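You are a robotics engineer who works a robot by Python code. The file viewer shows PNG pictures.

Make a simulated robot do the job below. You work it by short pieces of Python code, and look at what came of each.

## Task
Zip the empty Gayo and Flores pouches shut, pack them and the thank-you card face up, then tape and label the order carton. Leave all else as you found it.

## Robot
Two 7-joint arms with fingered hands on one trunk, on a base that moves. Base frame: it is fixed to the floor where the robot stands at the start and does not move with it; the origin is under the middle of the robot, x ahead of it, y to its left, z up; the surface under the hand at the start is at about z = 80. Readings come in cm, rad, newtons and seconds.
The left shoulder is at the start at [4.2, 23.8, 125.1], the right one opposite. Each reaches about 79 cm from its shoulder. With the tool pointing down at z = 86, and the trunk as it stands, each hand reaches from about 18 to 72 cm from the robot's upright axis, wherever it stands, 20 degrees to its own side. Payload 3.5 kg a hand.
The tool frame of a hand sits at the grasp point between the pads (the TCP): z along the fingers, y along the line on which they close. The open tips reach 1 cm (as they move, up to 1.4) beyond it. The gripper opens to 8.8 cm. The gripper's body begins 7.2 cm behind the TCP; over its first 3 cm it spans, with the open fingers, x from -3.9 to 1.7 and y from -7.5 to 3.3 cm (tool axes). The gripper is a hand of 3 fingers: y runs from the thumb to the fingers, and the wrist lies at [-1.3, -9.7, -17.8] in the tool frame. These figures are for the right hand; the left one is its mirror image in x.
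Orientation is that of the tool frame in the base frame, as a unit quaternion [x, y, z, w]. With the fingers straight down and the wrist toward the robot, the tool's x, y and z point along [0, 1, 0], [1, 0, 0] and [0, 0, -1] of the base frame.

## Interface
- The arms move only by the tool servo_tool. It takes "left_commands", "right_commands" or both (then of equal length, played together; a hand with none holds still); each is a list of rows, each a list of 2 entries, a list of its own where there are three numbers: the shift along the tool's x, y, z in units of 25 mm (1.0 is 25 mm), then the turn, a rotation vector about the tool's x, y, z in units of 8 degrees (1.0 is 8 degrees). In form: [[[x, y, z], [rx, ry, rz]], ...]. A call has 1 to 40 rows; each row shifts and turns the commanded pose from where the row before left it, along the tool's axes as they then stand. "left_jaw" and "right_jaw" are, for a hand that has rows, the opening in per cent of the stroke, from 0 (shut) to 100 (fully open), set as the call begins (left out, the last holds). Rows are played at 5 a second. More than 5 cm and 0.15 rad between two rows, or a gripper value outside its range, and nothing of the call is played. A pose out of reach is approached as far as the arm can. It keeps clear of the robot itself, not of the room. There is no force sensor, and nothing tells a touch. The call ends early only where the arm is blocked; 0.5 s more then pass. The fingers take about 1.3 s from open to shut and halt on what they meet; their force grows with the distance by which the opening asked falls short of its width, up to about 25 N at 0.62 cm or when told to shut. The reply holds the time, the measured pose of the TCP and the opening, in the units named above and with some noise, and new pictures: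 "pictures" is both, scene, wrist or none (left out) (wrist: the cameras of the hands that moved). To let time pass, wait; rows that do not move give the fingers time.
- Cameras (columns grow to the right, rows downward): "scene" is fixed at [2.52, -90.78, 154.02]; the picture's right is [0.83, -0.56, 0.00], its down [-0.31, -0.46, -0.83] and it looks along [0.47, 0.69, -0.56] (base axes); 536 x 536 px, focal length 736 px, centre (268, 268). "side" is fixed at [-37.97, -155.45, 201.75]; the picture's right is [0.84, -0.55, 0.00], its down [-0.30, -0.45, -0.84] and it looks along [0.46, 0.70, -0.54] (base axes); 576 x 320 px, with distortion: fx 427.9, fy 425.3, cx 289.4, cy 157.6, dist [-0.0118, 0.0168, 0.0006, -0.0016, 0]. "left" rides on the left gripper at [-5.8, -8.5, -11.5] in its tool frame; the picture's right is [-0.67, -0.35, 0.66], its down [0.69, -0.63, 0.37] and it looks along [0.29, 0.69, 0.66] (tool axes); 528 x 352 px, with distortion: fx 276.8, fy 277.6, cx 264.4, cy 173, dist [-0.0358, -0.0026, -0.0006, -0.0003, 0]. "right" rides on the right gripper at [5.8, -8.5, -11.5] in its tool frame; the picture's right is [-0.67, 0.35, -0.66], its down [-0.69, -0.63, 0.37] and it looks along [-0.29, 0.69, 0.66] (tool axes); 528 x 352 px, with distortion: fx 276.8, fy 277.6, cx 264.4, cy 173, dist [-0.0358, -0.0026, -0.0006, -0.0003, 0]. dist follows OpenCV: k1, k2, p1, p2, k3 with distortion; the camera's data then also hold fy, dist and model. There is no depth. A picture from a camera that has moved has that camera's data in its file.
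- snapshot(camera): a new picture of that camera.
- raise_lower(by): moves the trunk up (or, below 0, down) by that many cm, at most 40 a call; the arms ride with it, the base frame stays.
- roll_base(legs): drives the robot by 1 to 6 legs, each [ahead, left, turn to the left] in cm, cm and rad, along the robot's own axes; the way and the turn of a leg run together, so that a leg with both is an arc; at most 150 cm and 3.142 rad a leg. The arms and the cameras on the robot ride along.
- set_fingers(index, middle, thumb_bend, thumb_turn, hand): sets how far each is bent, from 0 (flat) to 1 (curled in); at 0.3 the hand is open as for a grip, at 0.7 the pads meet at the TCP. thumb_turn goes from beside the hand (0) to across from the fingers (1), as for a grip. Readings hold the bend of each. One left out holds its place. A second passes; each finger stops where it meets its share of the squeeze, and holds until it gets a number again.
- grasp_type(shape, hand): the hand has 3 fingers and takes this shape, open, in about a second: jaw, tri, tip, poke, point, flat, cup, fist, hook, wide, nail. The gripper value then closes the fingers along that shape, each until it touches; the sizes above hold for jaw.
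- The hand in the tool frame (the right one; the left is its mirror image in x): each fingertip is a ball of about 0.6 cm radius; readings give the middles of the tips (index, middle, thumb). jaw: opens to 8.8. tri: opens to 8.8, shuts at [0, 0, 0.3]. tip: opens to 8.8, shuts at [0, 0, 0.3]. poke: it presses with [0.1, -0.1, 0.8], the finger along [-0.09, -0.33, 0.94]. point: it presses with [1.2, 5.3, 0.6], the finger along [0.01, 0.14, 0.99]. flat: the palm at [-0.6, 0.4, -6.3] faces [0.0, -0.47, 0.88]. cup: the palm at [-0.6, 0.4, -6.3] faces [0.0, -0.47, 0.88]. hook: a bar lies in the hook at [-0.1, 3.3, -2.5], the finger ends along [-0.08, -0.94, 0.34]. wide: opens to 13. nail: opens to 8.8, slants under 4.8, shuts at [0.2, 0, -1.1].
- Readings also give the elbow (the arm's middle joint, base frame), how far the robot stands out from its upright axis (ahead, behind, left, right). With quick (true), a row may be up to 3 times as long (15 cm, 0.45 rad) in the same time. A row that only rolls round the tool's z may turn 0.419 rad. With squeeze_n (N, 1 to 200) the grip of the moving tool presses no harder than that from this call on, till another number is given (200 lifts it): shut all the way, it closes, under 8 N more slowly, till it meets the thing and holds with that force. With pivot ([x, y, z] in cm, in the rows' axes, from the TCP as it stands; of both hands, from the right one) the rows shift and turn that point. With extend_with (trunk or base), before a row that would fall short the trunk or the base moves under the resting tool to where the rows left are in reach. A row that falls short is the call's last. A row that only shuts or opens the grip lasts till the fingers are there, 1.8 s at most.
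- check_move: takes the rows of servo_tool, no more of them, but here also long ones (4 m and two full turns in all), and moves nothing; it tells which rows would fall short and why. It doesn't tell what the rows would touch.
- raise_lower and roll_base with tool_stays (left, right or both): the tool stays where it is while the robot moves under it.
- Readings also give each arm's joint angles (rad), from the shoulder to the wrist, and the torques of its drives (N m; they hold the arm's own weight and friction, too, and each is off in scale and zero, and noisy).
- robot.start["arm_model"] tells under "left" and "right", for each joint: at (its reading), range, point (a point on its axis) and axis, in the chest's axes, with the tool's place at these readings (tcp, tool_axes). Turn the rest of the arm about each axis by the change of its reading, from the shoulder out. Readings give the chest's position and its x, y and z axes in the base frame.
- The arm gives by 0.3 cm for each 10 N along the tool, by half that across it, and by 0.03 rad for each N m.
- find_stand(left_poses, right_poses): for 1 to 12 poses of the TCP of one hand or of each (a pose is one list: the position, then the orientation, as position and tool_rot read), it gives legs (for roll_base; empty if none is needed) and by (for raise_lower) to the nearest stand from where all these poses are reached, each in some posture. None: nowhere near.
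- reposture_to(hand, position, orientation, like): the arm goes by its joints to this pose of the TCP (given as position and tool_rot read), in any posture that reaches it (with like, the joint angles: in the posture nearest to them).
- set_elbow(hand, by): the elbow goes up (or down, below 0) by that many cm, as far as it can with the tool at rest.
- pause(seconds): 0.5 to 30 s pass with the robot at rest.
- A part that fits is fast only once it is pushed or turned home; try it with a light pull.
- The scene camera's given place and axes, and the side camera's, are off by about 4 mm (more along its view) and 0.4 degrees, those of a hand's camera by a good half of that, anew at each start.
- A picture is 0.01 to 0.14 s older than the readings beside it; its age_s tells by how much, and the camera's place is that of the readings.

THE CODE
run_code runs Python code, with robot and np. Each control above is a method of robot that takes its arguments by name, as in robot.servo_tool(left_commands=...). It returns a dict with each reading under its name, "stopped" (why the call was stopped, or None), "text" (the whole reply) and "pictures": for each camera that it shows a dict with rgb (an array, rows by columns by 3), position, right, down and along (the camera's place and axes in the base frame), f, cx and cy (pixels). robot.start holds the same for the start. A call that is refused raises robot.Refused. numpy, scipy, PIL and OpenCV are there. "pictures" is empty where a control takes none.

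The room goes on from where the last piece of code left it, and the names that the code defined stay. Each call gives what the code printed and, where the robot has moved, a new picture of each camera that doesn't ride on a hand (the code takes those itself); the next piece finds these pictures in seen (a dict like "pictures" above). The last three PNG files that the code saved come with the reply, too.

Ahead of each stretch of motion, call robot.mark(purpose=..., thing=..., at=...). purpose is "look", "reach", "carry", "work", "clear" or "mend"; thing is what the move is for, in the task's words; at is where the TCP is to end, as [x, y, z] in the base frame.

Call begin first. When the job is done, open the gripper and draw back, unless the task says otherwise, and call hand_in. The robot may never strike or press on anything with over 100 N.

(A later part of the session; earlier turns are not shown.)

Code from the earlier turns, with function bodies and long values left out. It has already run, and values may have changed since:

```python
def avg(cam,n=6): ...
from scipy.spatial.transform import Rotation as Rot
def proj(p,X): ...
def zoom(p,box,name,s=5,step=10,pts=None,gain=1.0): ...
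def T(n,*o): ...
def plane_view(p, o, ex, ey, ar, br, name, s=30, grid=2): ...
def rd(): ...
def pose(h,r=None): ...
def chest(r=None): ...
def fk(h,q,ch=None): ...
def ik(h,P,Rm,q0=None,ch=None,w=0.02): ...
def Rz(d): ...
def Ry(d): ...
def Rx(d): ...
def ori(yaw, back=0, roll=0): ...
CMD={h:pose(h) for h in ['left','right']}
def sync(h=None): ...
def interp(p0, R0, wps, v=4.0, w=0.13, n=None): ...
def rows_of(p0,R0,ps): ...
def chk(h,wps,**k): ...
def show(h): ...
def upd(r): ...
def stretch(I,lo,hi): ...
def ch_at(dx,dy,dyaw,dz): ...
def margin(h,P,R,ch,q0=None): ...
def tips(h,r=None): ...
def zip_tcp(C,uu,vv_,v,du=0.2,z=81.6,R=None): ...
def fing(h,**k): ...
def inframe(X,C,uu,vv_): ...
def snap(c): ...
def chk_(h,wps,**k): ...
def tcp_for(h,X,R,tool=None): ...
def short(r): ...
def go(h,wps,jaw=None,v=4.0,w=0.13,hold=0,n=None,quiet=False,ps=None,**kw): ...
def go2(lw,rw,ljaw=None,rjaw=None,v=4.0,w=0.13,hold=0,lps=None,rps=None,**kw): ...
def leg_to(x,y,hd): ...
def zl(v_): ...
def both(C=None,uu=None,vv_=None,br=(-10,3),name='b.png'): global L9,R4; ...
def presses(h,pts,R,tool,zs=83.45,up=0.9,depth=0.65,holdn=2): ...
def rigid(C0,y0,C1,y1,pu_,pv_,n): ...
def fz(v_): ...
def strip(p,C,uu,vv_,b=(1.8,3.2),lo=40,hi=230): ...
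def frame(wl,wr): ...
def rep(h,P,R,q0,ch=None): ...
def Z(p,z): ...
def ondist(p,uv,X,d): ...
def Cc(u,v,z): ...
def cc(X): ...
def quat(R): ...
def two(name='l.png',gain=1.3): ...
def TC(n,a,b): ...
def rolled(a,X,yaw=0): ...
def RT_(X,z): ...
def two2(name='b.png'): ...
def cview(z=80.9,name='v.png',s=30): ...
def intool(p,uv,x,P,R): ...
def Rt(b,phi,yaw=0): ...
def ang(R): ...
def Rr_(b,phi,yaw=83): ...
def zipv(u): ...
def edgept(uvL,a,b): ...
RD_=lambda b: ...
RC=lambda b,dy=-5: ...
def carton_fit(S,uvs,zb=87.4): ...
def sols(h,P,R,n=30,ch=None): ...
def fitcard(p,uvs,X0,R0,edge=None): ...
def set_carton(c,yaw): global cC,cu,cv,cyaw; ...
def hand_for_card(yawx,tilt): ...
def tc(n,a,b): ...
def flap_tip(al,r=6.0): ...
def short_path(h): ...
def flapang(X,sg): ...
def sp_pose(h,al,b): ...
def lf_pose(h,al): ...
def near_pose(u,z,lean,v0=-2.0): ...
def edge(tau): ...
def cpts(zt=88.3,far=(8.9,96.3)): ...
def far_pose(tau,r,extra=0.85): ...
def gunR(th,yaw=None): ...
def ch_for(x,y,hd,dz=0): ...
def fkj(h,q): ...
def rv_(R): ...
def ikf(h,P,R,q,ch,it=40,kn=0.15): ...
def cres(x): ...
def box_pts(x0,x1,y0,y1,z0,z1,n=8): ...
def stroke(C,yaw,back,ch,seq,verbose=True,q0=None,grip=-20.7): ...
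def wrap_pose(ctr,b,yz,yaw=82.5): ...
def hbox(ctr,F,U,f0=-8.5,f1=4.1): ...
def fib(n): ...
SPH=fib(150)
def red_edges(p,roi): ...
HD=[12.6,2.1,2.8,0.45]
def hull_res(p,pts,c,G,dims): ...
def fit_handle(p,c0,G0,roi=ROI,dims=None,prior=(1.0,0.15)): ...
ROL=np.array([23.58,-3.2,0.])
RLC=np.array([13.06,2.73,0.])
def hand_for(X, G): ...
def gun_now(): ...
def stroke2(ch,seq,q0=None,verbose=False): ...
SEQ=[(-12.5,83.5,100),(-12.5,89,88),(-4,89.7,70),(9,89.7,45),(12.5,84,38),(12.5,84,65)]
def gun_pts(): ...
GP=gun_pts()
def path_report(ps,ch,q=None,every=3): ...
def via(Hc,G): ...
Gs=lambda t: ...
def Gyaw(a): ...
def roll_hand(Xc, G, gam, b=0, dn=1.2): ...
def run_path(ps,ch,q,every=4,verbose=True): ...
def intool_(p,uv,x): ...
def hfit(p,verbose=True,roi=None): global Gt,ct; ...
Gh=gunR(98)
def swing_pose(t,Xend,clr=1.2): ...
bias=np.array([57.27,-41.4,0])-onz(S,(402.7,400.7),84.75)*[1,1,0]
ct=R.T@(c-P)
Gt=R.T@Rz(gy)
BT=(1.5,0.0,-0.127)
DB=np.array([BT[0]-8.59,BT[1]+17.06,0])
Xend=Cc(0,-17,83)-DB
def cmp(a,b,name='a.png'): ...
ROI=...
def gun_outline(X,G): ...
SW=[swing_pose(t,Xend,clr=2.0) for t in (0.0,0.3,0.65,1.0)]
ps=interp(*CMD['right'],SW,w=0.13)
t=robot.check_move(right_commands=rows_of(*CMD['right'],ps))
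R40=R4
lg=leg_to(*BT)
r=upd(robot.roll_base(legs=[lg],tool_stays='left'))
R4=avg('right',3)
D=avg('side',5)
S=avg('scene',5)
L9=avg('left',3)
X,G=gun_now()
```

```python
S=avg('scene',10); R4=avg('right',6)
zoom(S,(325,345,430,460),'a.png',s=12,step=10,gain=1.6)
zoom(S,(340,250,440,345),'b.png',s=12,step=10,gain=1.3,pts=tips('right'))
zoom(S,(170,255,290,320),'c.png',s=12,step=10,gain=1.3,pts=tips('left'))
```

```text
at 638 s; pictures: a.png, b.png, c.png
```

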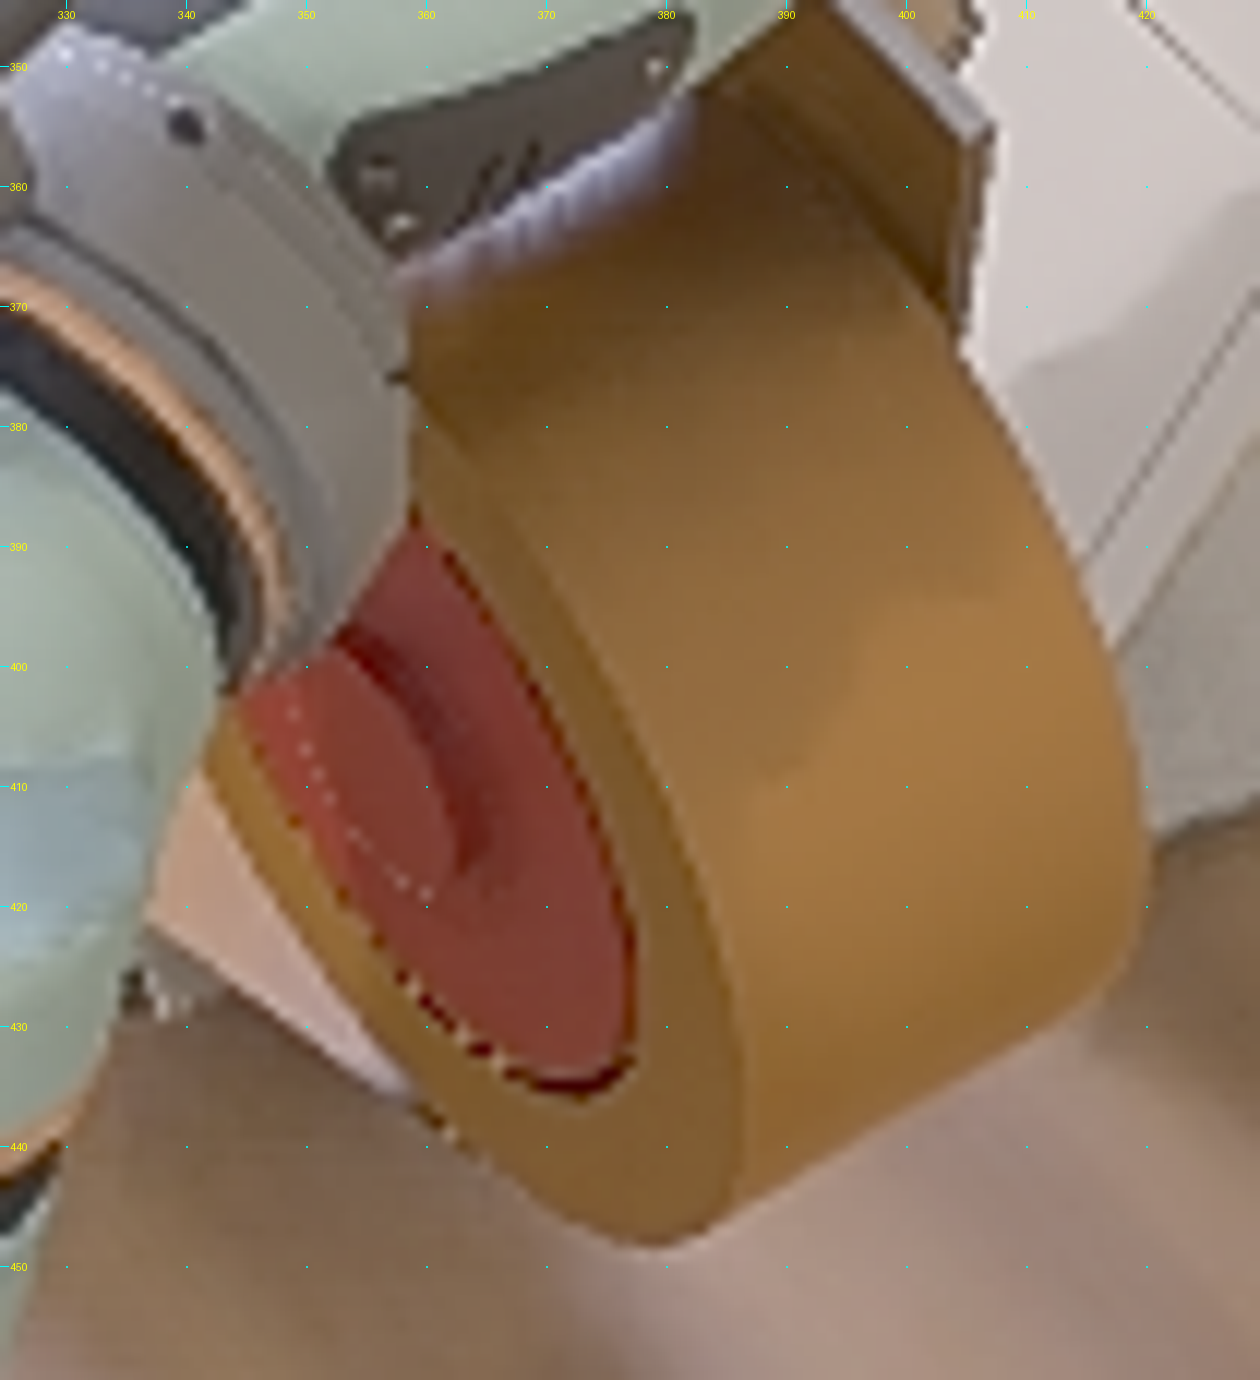

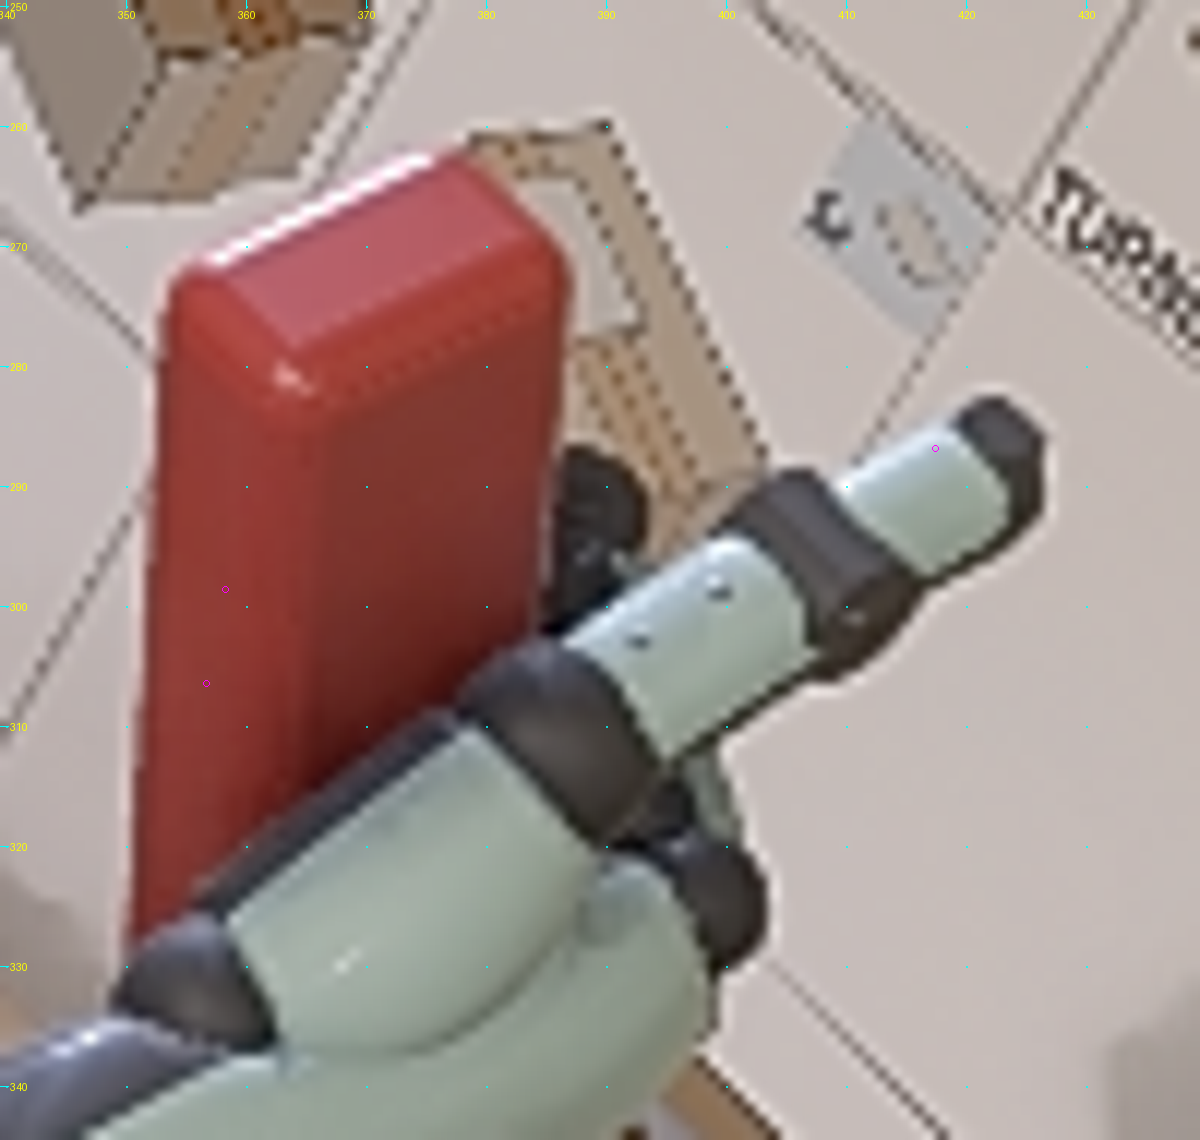

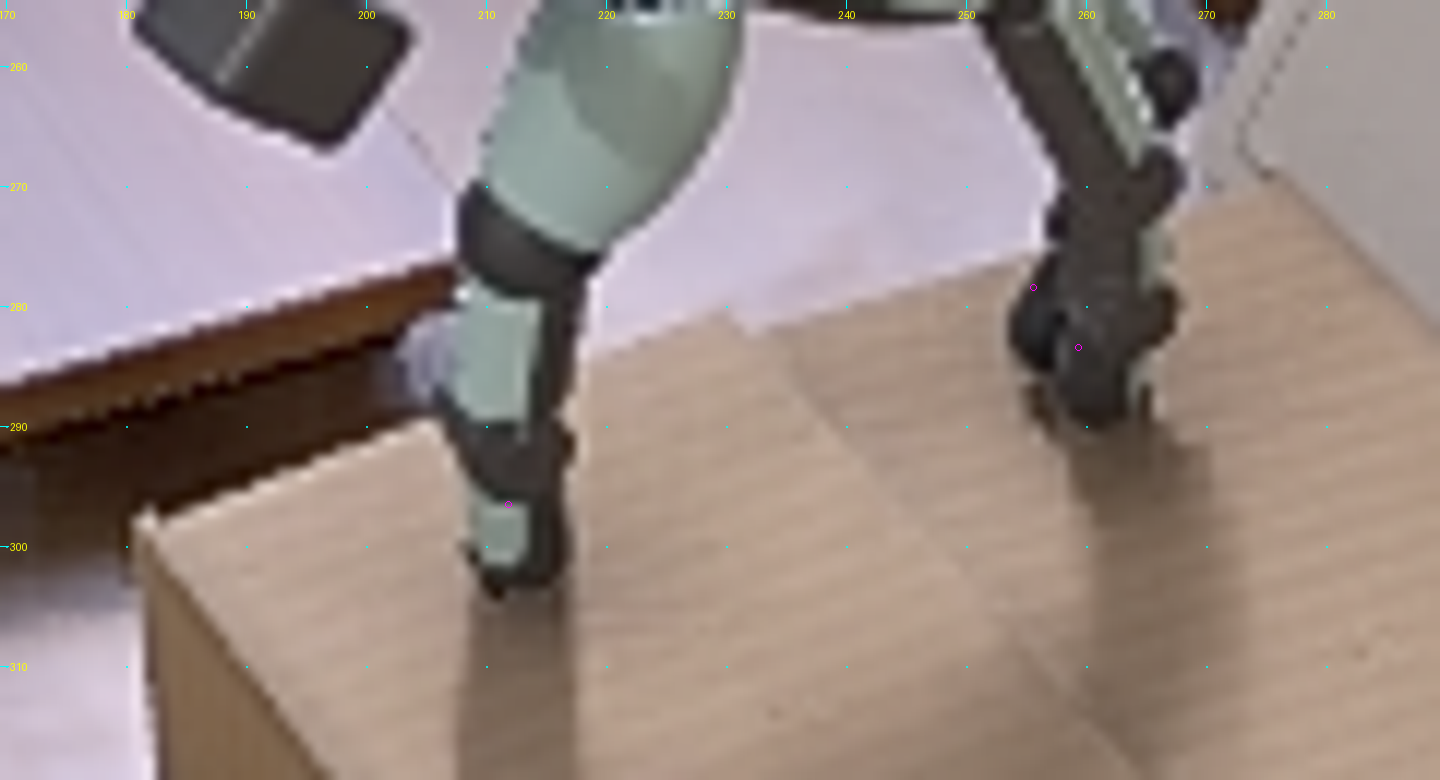

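```python
S=avg('scene',4); R4=avg('right',3); D=avg('side',3)
show('left'); show('right')
from PIL import Image
Image.fromarray(S['rgb'].astype(np.uint8)).resize((1072,1072),Image.LANCZOS).save('a.png')
Image.fromarray(R4['rgb'].astype(np.uint8)).resize((1056,704),Image.LANCZOS).save('b.png')
Image.fromarray(D['rgb'].astype(np.uint8)).resize((1152,640),Image.LANCZOS).save('c.png')
print(ct,Gt)
print(SEQ)
print(GP if len(str(GP))<1500 else type(GP))
```

```text
left t 637.6 pos [ 49.83 -13.17  89.51] err [0.18 0.11 0.24] rot err deg [0.  0.  0.3] w 6.42 bend [0.41, 0.4, 0.41, 0.99] tips [[-0.43, 3.76, 0.33], [0.91, 3.86, 0.24], [0.05, -4.1, 0.24]] 
  q [0.965, 0.068, -0.841, 1.531, 0.831, -2.084, 1.845] tq [8.54, 0.94, 2.05, 1.72, 0.09, -0.02, -0.04] elbow [32.82, 15.44, 99.76] stopped None
right t 637.6 pos [ 50.41 -39.84 107.18] err [0. 0. 0.] rot err deg [0. 0. 0.] w 4.99 bend [0.93, 0.95, 0.76, 0.12] tips [[0.31, -1.19, -3.81], [-0.84, -0.95, -4.16], [3.65, 4.4, -3.59]] 
  q [0.166, 0.787, 0.066, 1.709, -0.841, 0.487, -2.759] tq [7.53, 6.21, 7.59, 5.46, 0.56, 0.0, -0.12] elbow [5.12, -46.24, 97.15] stopped None
[ 0.97 -0.56 -4.99] [[-0.92  0.36 -0.16]
 [ 0.27  0.27 -0.92]
 [-0.29 -0.89 -0.35]]
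[(-12.5, 83.5, 100), (-12.5, 89, 88), (-4, 89.7, 70), (9, 89.7, 45), (12.5, 84, 38), (12.5, 84, 65)]
[[18.46  2.73 -2.9 ]
 [18.05  4.8  -2.9 ]
 [16.88  6.55 -2.9 ]
 [15.13  7.72 -2.9 ]
 [13.06  8.13 -2.9 ]
 [10.99  7.72 -2.9 ]
 [ 9.24  6.55 -2.9 ]
 [ 8.07  4.8  -2.9 ]
 [ 7.66  2.73 -2.9 ]
 [ 8.07  0.66 -2.9 ]
 [ 9.24 -1.09 -2.9 ]
 [10.99 -2.26 -2.9 ]
 [13.06 -2.67 -2.9 ]
 [15.13 -2.26 -2.9 ]
 [16.88 -1.09 -2.9 ]
 [18.05  0.66 -2.9 ]
 [24.88 -3.2  -2.9 ]
 [24.5  -2.28 -2.9 ]
 [23.58 -1.9  -2.9 ]
 [22.66 -2.28 -2.9 ]
 [22.28 -3.2  -2.9 ]
 [22.66 -4.12 -2.9 ]
 [23.58 -4.5  -2.9 ]
 [24.5  -4.12 -2.9 ]
 [22.58 -0.8  -2.9 ]
 [ 4.3  -1.5  -2.9 ]
 [ 4.3   4.   -2.9 ]
 [18.46  2.73  2.8 ]
 [18.05  4.8   2.8 ]
 [16.88  6.55  2.8 ]
 [15.13  7.72  2.8 ]
 [13.06  8.13  2.8 ]
 [10.99  7.72  2.8 ]
 [ 9.24  6.55  2.8 ]
 [ 8.07  4.8   2.8 ]
 [ 7.66  2.73  2.8 ]
 [ 8.07  0.66  2.8 ]
 [ 9.24 -1.09  2.8 ]
 [10.99 -2.26  2.8 ]
 [13.06 -2.67  2.8 ]
 [15.13 -2.26  2.8 ]
 [16.88 -1.09  2.8 ]
 [18.05  0.66  2.8 ]
 [24.88 -3.2   2.8 ]
 [24.5  -2.28  2.8 ]
 [23.58 -1.9   2.8 ]
 [22.66 -2.28  2.8 ]
 [22.28 -3.2   2.8 ]
 [22.66 -4.12  2.8 ]
 [23.58 -4.5   2.8 ]
 [24.5  -4.12  2.8 ]
 [22.58 -0.8   2.8 ]
 [ 4.3  -1.5   2.8 ]
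 [ 4.3   4.    2.8 ]
 [-6.3  -1.   -1.4 ]
 [-6.3  -1.    1.4 ]
 [-6.3   1.   -1.4 ]
 [-6.3   1.    1.4 ]]
at 638 s; pictures: a.png, b.png, c.png
```

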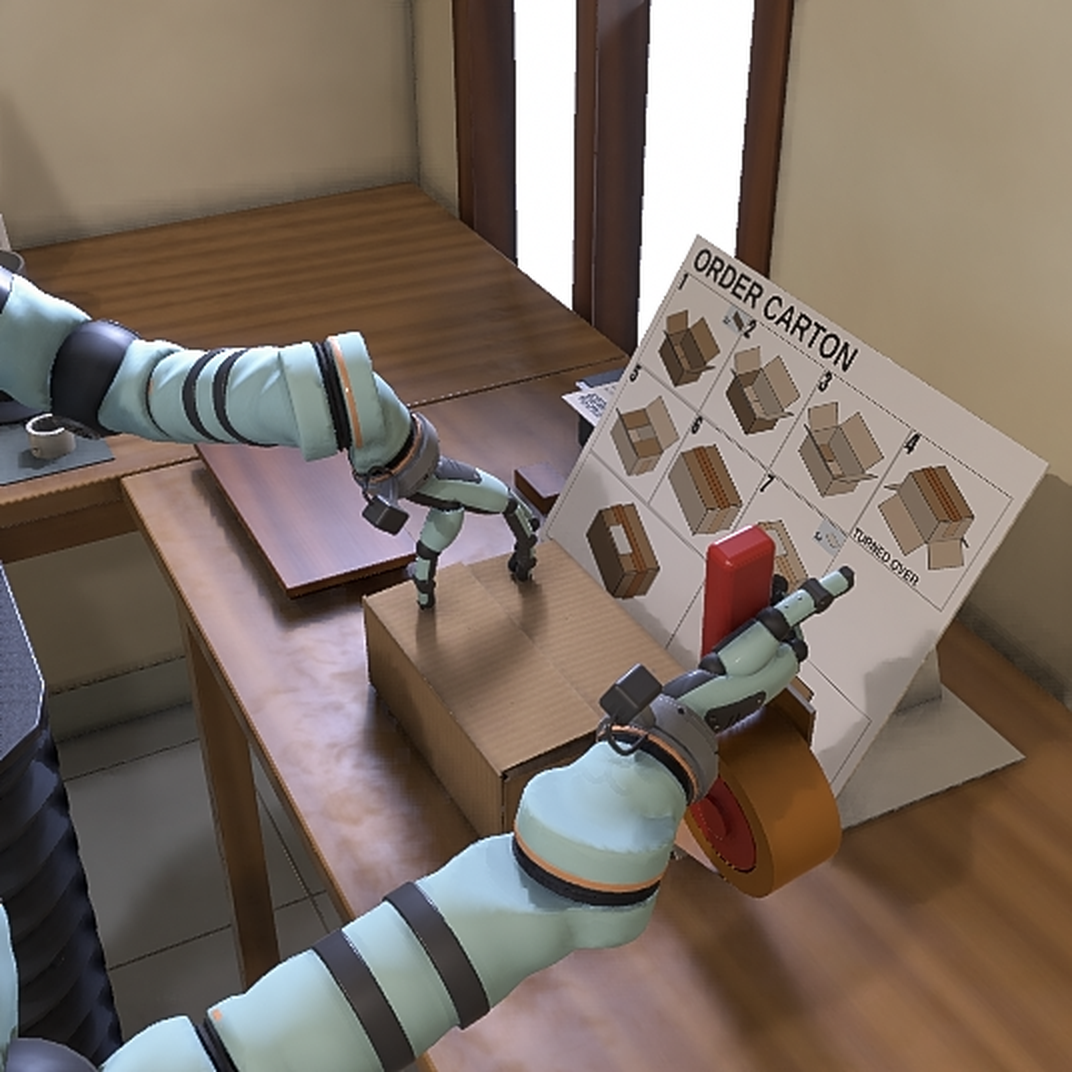

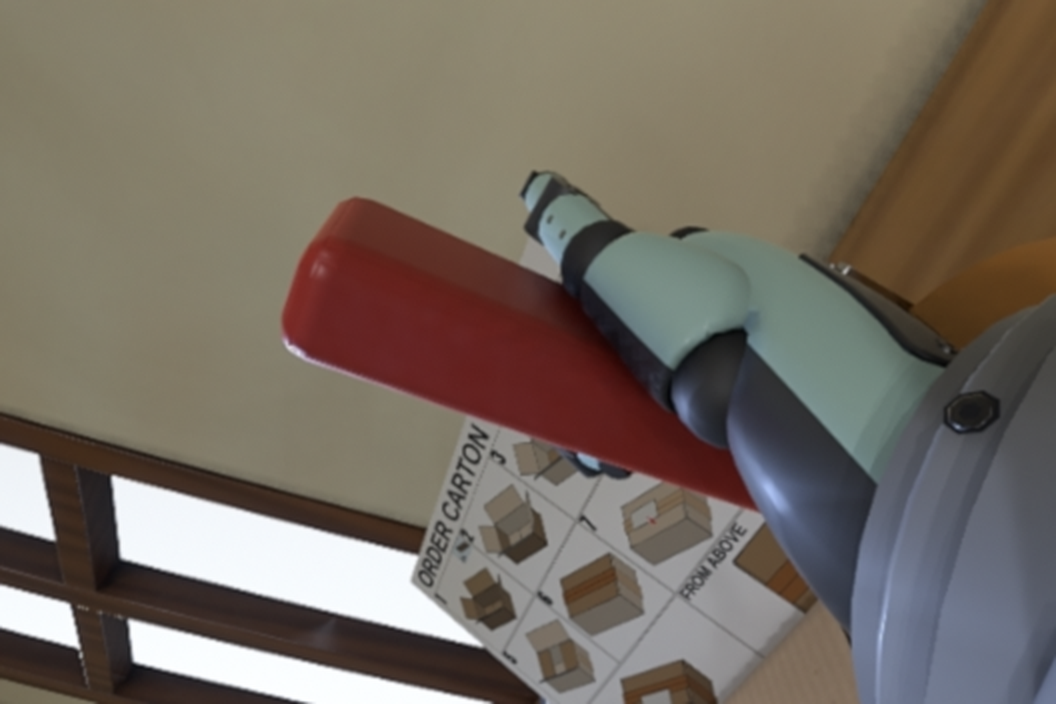

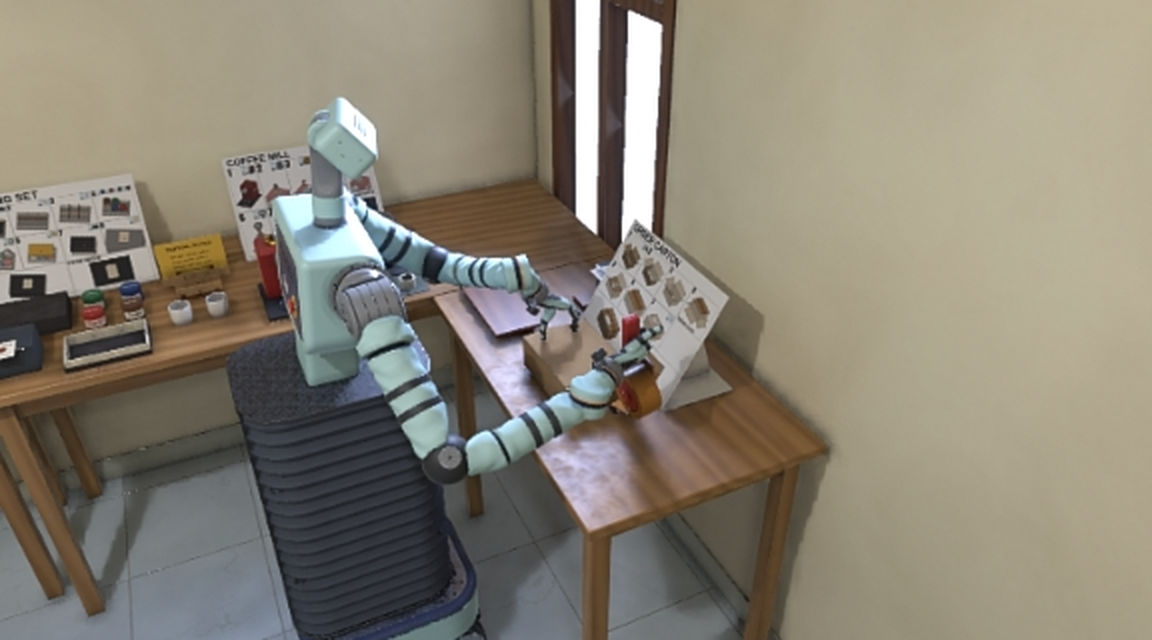

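```python
X,G=gun_now(); print(cc(X),G)
zoom(S,(300,250,450,460),'a.png',s=6,gain=1.4)
zoom(D,(285,145,345,220),'b.png',s=12,gain=1.4)
print(ROI,bias)
```

```text
[  2.38 -17.24  83.1 ] [[ 0.09 -0.16 -0.98]
 [ 0.12 -0.98  0.17]
 [-0.99 -0.13 -0.07]]
[[(90, 20), (250, 20), (255, 100), (266, 128), (262, 140), (215, 165), (100, 200)], [(205, 170), (262, 200), (258, 218), (200, 195)], [(325, 228), (372, 245), (368, 265), (318, 248)]] [-0.4   0.53  0.  ]
at 638 s; pictures: a.png, b.png
```

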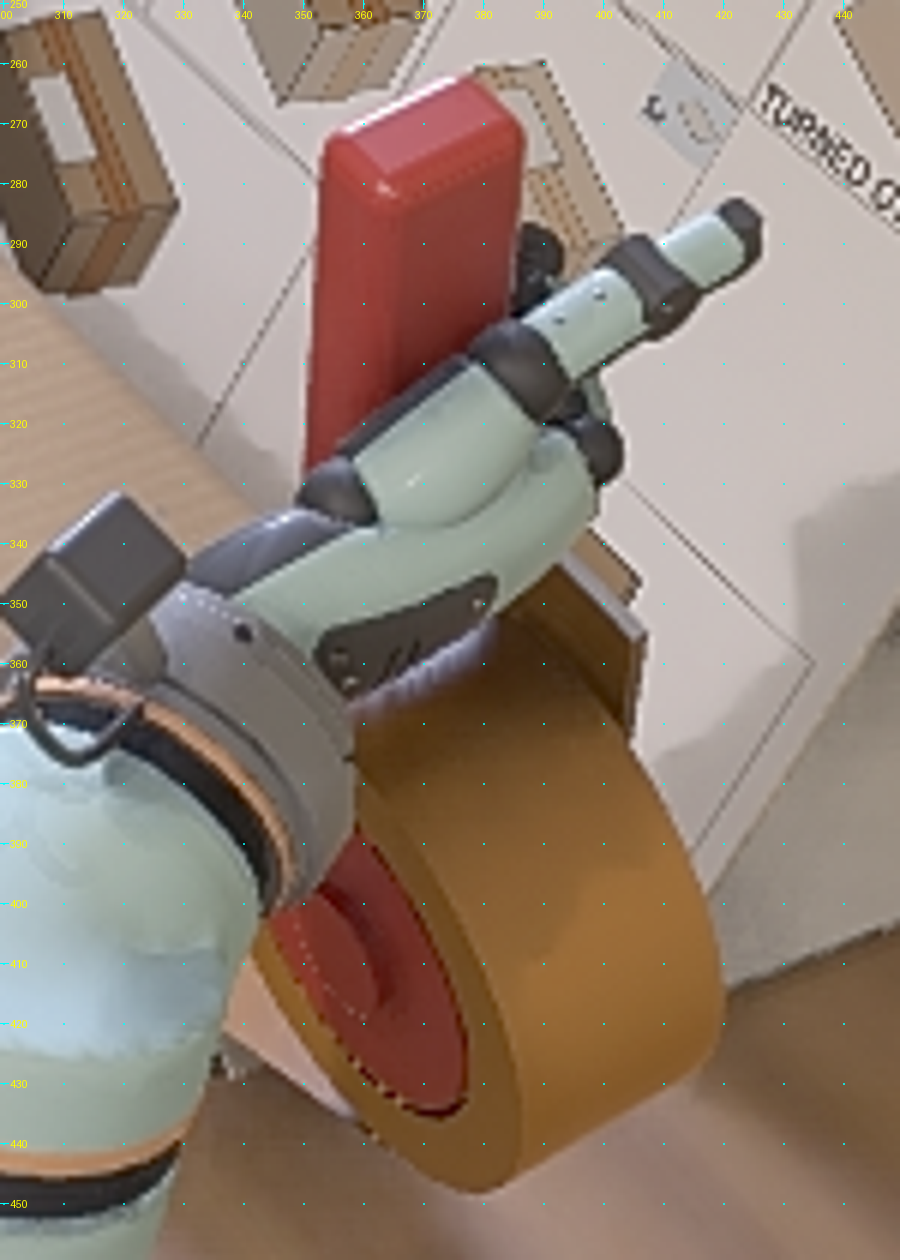

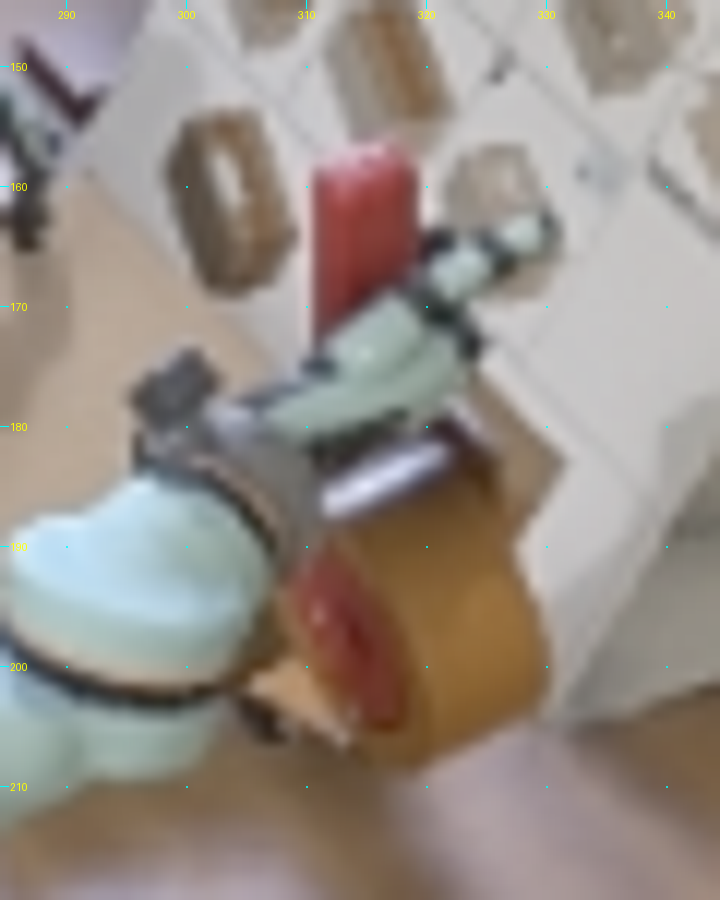

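```python
from scipy.optimize import least_squares
from scipy.spatial import ConvexHull
print(HD)
hub=np.array([(361,389.5),(369,401),(375,415),(377.5,427),(372,435.5),(365,432),(358,425),(349,412),(344,403)])
nrim=np.array([(364,383),(375,400),(383,419),(386.5,435),(379,448.5),(370,444),(357,435),(349,422),(341,408)])
frim=np.array([(397,365),(405,376),(414,391),(419,406),(420.5,419),(417,426)])
hsil=np.array([(353.5,274),(356,271),(376,262),(379,263),(386,269.5),(387,273),(385.5,290),(352,295),(350,328)])
tt=np.linspace(0,2*np.pi,181)
def hull_d(uv,pts):
    eq=ConvexHull(uv).equations; return np.max(pts@eq[:,:2].T+eq[:,2],1)
def circ(c,G,r,n,cen=RLC): return c+(np.array(cen)+np.stack([r*np.cos(tt),r*np.sin(tt),n+0*tt],1))@G.T
def hpts(c,G):
    L_,W_,H_,r_=HD
    cs=np.array([[a*(L_/2-r_),b*(W_/2-r_),d*(H_/2-r_)] for a in(-1,1) for b in(-1,1) for d in(-1,1)])
    return (cs[:,None]+r_*SPH[None]).reshape(-1,3)@G.T+c
wp=red_edges(R4,ROI)
P,R=pose('right'); c0=P+R@ct; G0=R@Gt
def resj(x,ww=0.3):
    c=c0+x[:3]; G=G0@Rot.from_rotvec(x[3:6]).as_matrix(); off=x[6:8]
    pr=lambda X:proj(S,X)+off
    rs=[hull_d(pr(circ(c,G,3.7+x[8],2.4)),hub),hull_d(pr(circ(c,G,5.35+x[9],2.4)),nrim),hull_d(pr(circ(c,G,5.35+x[9],-2.4)),frim),hull_d(pr(hpts(c,G)),hsil)]
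    rw=hull_res(R4,wp,c+x[10:13],G,HD)
    return np.r_[np.concatenate(rs)/0.7,rw*ww,(off-[2.2,2.7])/0.8,x[8:10]/0.1,x[10:13]/0.15]
for ww in (0.15,0.3,0.6):
    s=least_squares(resj,np.r_[np.zeros(6),2.2,2.7,0,0,0,0,0],args=(ww,),loss='soft_l1',x_scale=[1,1,1,.1,.1,.1,1,1,.1,.1,.1,.1,.1])
    c=c0+s.x[:3]; G=G0@Rot.from_rotvec(s.x[3:6]).as_matrix()
    print(ww,np.round(s.x,2),'rms scene %.2f'%np.sqrt(np.mean((s.fun[:33]*.7)**2)),'wrist %.2f'%np.sqrt(np.mean((s.fun[33:33+len(wp)]/ww)**2)))
    print('  roller',np.round(cc(c+G@ROL),2),'F',np.round(G[:,0],3),'N',np.round(G[:,2],3),'blade px',np.round(proj(S,c+G@(np.array(ROL)+[-1.18,2.65,2.4]))+s.x[6:8],1))
    if ww==0.3: cj,Gj,xj=c,G,s.x
    C_=np.linalg.inv(s.jac.T@s.jac); print('  sd',np.round(np.sqrt(np.diag(C_)),3))
```

```text
[12.6, 2.1, 2.8, 0.45]
0.15 [-0.29 -0.04 -0.08 -0.12  0.04 -0.03  1.99  2.69 -0.02 -0.    0.06 -0.03 -0.  ] rms scene 0.76 wrist 0.79
  roller [  2.74 -16.54  83.31] F [ 0.14  0.14 -0.98] N [-0.99  0.06 -0.13] blade px [[339.4 430.1]]
  sd [0.13 0.12 0.12 0.01 0.   0.01 0.76 0.75 0.07 0.07 0.13 0.12 0.12]
0.3 [-0.27 -0.03 -0.09 -0.12  0.04 -0.03  1.96  2.72 -0.03 -0.01  0.07 -0.03  0.01] rms scene 0.76 wrist 0.75
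  roller [  2.74 -16.55  83.29] F [ 0.14  0.14 -0.98] N [-0.99  0.06 -0.13] blade px [[339.4 430.3]]
  sd [0.12 0.11 0.11 0.01 0.   0.01 0.76 0.73 0.07 0.07 0.13 0.12 0.12]
0.6 [-0.27 -0.02 -0.09 -0.12  0.04 -0.03  1.99  2.67 -0.04 -0.02  0.06 -0.05  0.02] rms scene 0.77 wrist 0.74
  roller [  2.71 -16.6   83.26] F [ 0.14  0.14 -0.98] N [-0.99  0.06 -0.13] blade px [[339.5 430.6]]
  sd [0.12 0.11 0.11 0.01 0.   0.01 0.74 0.72 0.07 0.06 0.12 0.11 0.11]
at 638 s; pictures: none, as the robot has not moved
```

```python
ct_w,Gt_w=ct.copy(),Gt.copy()
P,R=pose('right'); ct=R.T@(cj-P); Gt=R.T@Gj
print(np.round(ct,2),np.round(Gt,3))
for j in robot.start['arm_model']['right']['joints'] if 'joints' in robot.start['arm_model']['right'] else []: print(j['range'])
def stroke(seq,u=0.0,step=1.5,dth=5):
    ps=[]
    for a,b in zip(seq[:-1],seq[1:]):
        a=np.array(a,float); b=np.array(b,float)
        n=int(np.ceil(max(np.linalg.norm(b[:2]-a[:2])/step,abs(b[2]-a[2])/dth,1)))
        for k in range(1,n+1):
            s_=a+(b-a)*k/n; ps.append(hand_for(Cc(u,s_[0],s_[1]),gunR(s_[2])))
    return ps
p0=hand_for(Cc(0,-13.5,83.5),gunR(100))
ps=interp(*pose('right'),[p0])+stroke([(-13.5,83.5,100)]+SEQ)
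print(len(ps)); q=path_report(ps,chest())
r=robot.check_move(right_commands=rows_of(*CMD['right'],[p0]+[hand_for(Cc(0,a,b),gunR(t)) for a,b,t in SEQ])); print(r['text'])
```

```text
[ 0.9  -0.77 -5.17] [[-0.92  0.35 -0.16]
 [ 0.3   0.39 -0.87]
 [-0.25 -0.85 -0.46]]
33
0 e 0.0 m 0.42 [ 0.16  0.84  0.    1.76 -0.89  0.36 -2.58] el [  5. -47.  98.] wr [ 33. -48. 102.] gun z 81.9 x 45..53 y -49..-34
3 e 0.0 m 0.61 [ 0.22  1.07 -0.21  1.91 -0.92  0.04 -2.23] el [  6. -51. 104.] wr [ 33. -44. 105.] gun z 83.6 x 44..51 y -46..-32
6 e 0.0 m 0.46 [ 0.54  1.44 -0.63  2.06 -0.66 -0.3  -2.14] el [  9. -54. 115.] wr [ 34. -41. 110.] gun z 87.7 x 45..51 y -44..-32
9 e 0.0 m 0.33 [ 1.02  1.41 -1.11  2.18 -0.21 -0.62 -2.46] el [ 15. -53. 118.] wr [ 34. -33. 112.] gun z 88.1 x 45..52 y -38..-25
12 e 0.0 m 0.30 [ 1.33  1.23 -1.38  2.21  0.08 -0.93 -2.62] el [ 21. -49. 120.] wr [ 35. -25. 113.] gun z 88.5 x 46..53 y -32..-16
15 e 0.0 m 0.35 [ 1.55  0.99 -1.57  2.16  0.27 -1.19 -2.63] el [ 28. -44. 122.] wr [ 36. -18. 113.] gun z 88.5 x 46..53 y -26..-8
18 e 0.0 m 0.40 [ 1.72  0.72 -1.7   2.03  0.47 -1.36 -2.6 ] el [ 32. -36. 124.] wr [ 37. -10. 112.] gun z 88.4 x 47..54 y -20..0
21 e 0.0 m 0.39 [ 1.86  0.45 -1.79  1.83  0.65 -1.41 -2.61] el [ 34. -27. 126.] wr [ 37.  -2. 111.] gun z 88.4 x 47..55 y -14..8
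24 e 0.0 m 0.42 [ 1.87  0.27 -1.89  1.67  0.67 -1.4  -2.58] el [ 34. -22. 124.] wr [ 38.   1. 107.] gun z 85.0 x 48..55 y -11..12
27 e 0.0 m 0.48 [ 1.85  0.21 -1.92  1.61  0.64 -1.38 -2.52] el [ 34. -21. 123.] wr [ 38.   2. 105.] gun z 82.7 x 48..55 y -10..12
30 e 0.0 m 0.69 [ 1.8   0.41 -1.88  1.8   0.46 -1.41 -2.31] el [ 35. -27. 123.] wr [ 37.  -3. 107.] gun z 82.7 x 48..55 y -13..7
32 e 0.0 m 0.62 [ 1.74  0.54 -1.85  1.9   0.32 -1.41 -2.2 ] el [ 34. -31. 123.] wr [ 37.  -7. 107.] gun z 82.8 x 47..54 y -15..2
right hand would fall short: row 5, 6, 7 (row 5: the arm would meet the other arm; short by 17.3 cm and 0.349 rad; the last pose is in reach with the trunk moved by -5.0 cm; with extend_with the robot looks for a place from which the rows are in reach)
right fingertips at the last pose, as now bent (base frame): [[51.8, 0.1, 106.0], [51.6, -0.4, 104.9], [57.1, -2.6, 108.8]]
at 638 s; pictures: scene, side
```

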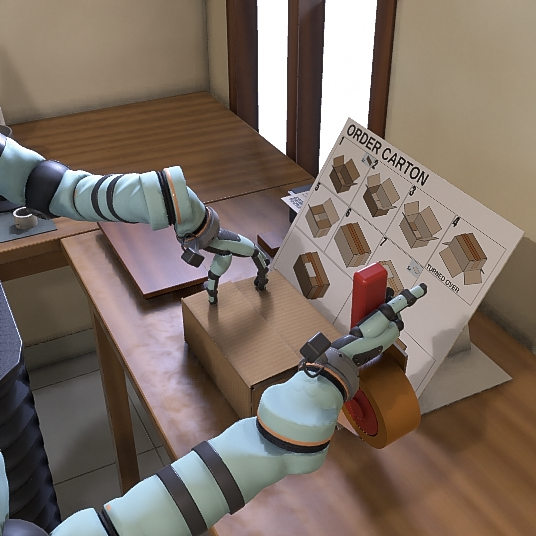

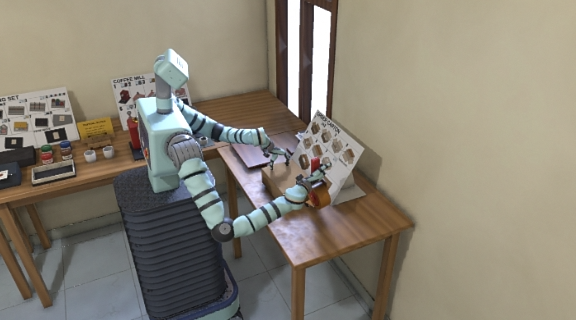

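```python
def tq(h='right',n=8):
    T=[];
    for i in range(n):
        r=robot.snapshot(camera='side') 
        k=[k for k in r if h in k and 'torque' in k]
        if not k: return None
        T.append(r[k[0]])
    return np.mean(T,0),np.std(T,0)
print([k for k in rd() if 'right' in k])
print(tq())
print(CMD['left'][0], cc(CMD['left'][0]))
```

```text
['right_position', 'right_tool_rot', 'right_width', 'right_shape', 'right_bend', 'right_fingertips', 'right_joint angles', 'right_joint torques', 'right_elbow']
None
[ 49.65 -13.28  89.27] [-0.65  7.39 89.27]
at 638 s; pictures: none, as the robot has not moved
```

```python
R40=R4
pA=hand_for(Cc(0,-13.5,83.4),gunR(100))
robot.mark(purpose='carry',thing='tape gun',at=list(map(float,pA[0])))
lp=(CMD['left'][0]-[0,0,0.25],CMD['left'][1])
r=go2([lp],[pA],v=1.2,w=0.05)
R4=avg('right',3); S=avg('scene',3); cmp(R40,R4,'a.png')
zoom(S,(230,250,450,470),'b.png',s=5,gain=1.4)
ct_,Gt_=ct.copy(),Gt.copy(); hfit(R4); X,G=gun_now(); print(cc(X),np.round(G,2)); ct,Gt=ct_,Gt_
```

```text
left t 638.6 pos [ 49.72 -13.03  89.57] err [0.07 0.25 0.55] rot err deg [-0.08  0.08  0.3 ] w 6.41 bend [0.41, 0.4, 0.41, 0.99] tips [[-0.43, 3.76, 0.33], [0.91, 3.86, 0.24], [0.14, -4.11, 0.27]] 
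  q [0.965, 0.066, -0.84, 1.531, 0.831, -2.087, 1.847] tq [8.03, -0.42, 1.8, 2.18, 0.26, 0.26, 0.08] elbow [32.82, 15.44, 99.76] stopped None
right t 638.6 pos [ 51.21 -37.26 107.11] err [0.24 0.07 0.06] rot err deg [ 0.4  -0.05 -0.25] w 4.99 bend [0.93, 0.95, 0.76, 0.12] tips [[0.31, -1.19, -3.81], [-0.84, -0.95, -4.16], [3.65, 4.4, -3.59]] 
  q [0.162, 0.958, -0.103, 1.843, -0.808, 0.18, -2.45] tq [7.1, 5.77, 9.23, 5.26, 0.11, -0.21, -0.11] elbow [4.59, -49.16, 100.81] stopped None
rms 0.62 n 85 axis at x=0 [ 0.   -0.48 -5.58] ctr x 0.87 F [-0.92  0.28 -0.29] b_eff 71.8
[ -0.36 -14.    83.19] [[-0.02 -0.19 -0.98]
 [ 0.15 -0.97  0.19]
 [-0.99 -0.15  0.05]]
at 639 s; pictures: scene, side, a.png, b.png
```

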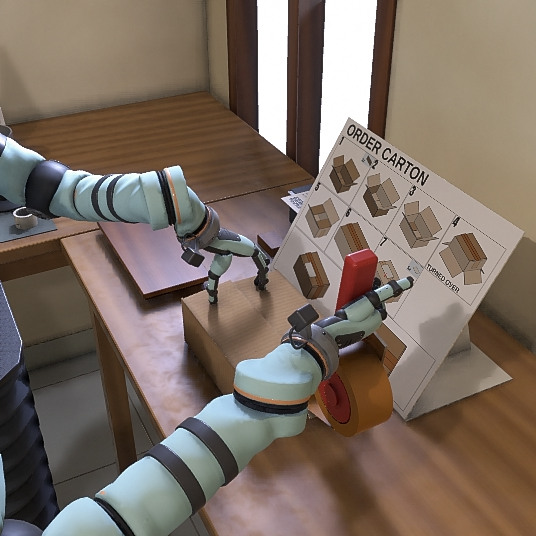

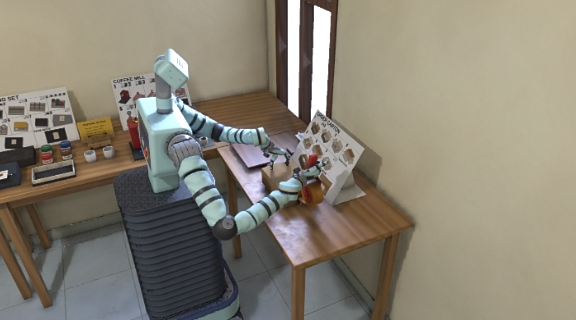

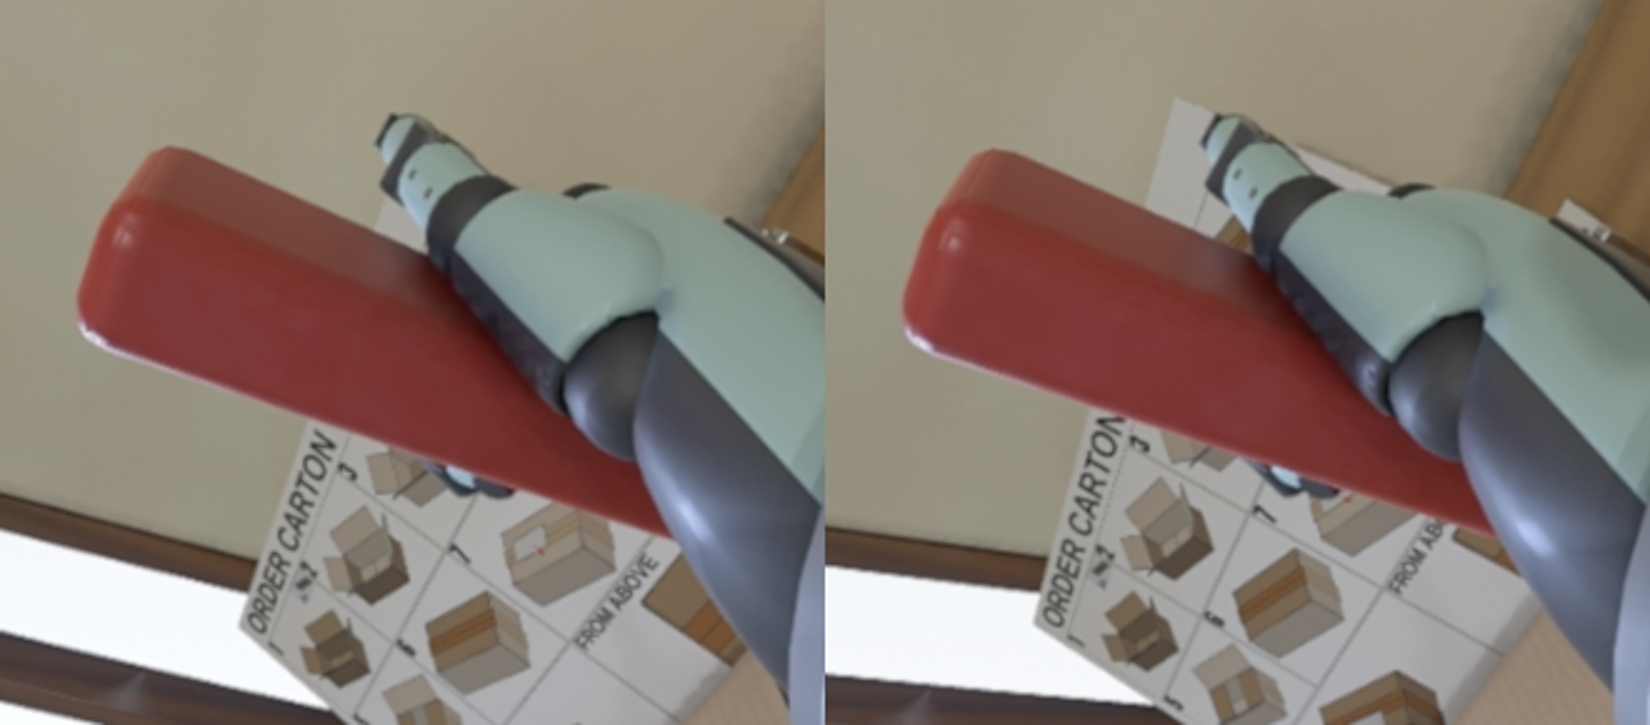

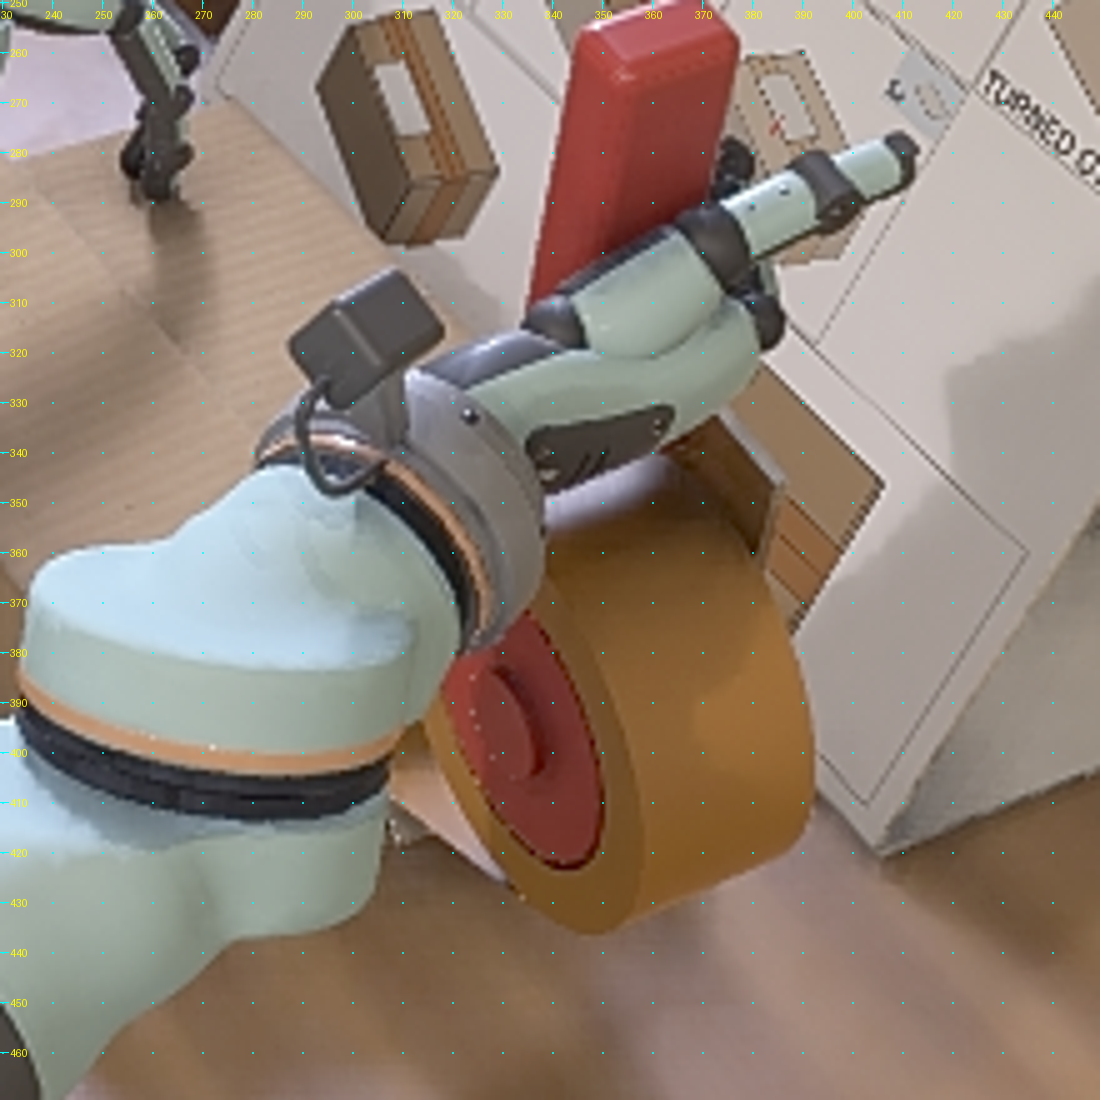

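```python
OBS=[(S,(P,R),hub,nrim,frim,hsil)]
OBS.append((S,pose('right'),
 np.array([(335,371.5),(342,382),(347,394),(350,407),(349.5,417),(343,423),(336,420),(329,412),(322,399),(319.5,388)]),
 np.array([(338,364),(347,377),(354,394),(357.5,412),(357,428),(349,436),(341,434),(331,425),(321,410),(315,396)]),
 np.array([(375,353),(383,366),(389,382),(392,398),(391.5,410),(387,419)]),
 np.array([(345,255),(347,253.5),(376.5,255),(377.5,258),(374,276),(339,287),(335,310)])))
wp=red_edges(R4,ROI); Pw,Rw=pose('right')
def res2(x,ww=0.3):
    ct_=ct+x[:3]; Gt_=Gt@Rot.from_rotvec(x[3:6]).as_matrix(); off=x[6:8]; rs=[]
    pr=lambda X:proj(S,X)+off
    for _,(P_,R_),a,b,c_,d in OBS:
        c=P_+R_@ct_; G=R_@Gt_
        rs+=[hull_d(pr(circ(c,G,3.7+x[8],2.4)),a),hull_d(pr(circ(c,G,5.35+x[9],2.4)),b),hull_d(pr(circ(c,G,5.35+x[9],-2.4-x[13])),c_),hull_d(pr(hpts(c,G)),d)]
    rw=hull_res(R4,wp,Pw+Rw@ct_+x[10:13],Rw@Gt_,HD)
    return np.r_[np.concatenate(rs)/0.7,rw*ww,(off-[2.2,2.7])/0.8,x[8:10]/0.1,x[10:13]/0.15,x[13]/0.15]
s=least_squares(res2,np.r_[np.zeros(6),2.2,2.7,np.zeros(6)],loss='soft_l1',x_scale=[1,1,1,.1,.1,.1,1,1]+[.1]*6)
print(np.round(s.x,3),'rms scene %.2f'%np.sqrt(np.mean((s.fun[:66]*.7)**2)))
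ct2=ct+s.x[:3]; Gt2=Gt@Rot.from_rotvec(s.x[3:6]).as_matrix()
print(cc(Pw+Rw@ct2+Rw@Gt2@ROL),np.round(Rw@Gt2,3),'now',cc(gun_now()[0]))
# carton corners as seen vs model
pts=[Cc(u,v,z) for u in(-8.2,8.2) for v in(-11.25,11.25) for z in (80,88.6)]
print(np.round(proj(S,pts)+s.x[6:8],1))
zoom(S,(170,260,330,430),'a.png',s=6,gain=1.3,pts=pts)
```

```text
[-0.02 -0.09 -0.15 -0.    0.01  0.    1.73  1.84 -0.01  0.01 -0.03 -0.06 -0.07 -0.02] rms scene 0.84
[  0.26 -13.38  83.41] [[ 0.03 -0.1  -0.99]
 [ 0.18 -0.98  0.1 ]
 [-0.98 -0.18 -0.01]] now [  0.25 -13.23  83.48]
[[251.7 432.5]
 [250.8 385.5]
 [185.1 340.1]
 [181.5 296. ]
 [352.  391.8]
 [355.9 345.9]
 [275.7 309.8]
 [275.9 266.9]]
at 639 s; pictures: a.png
```

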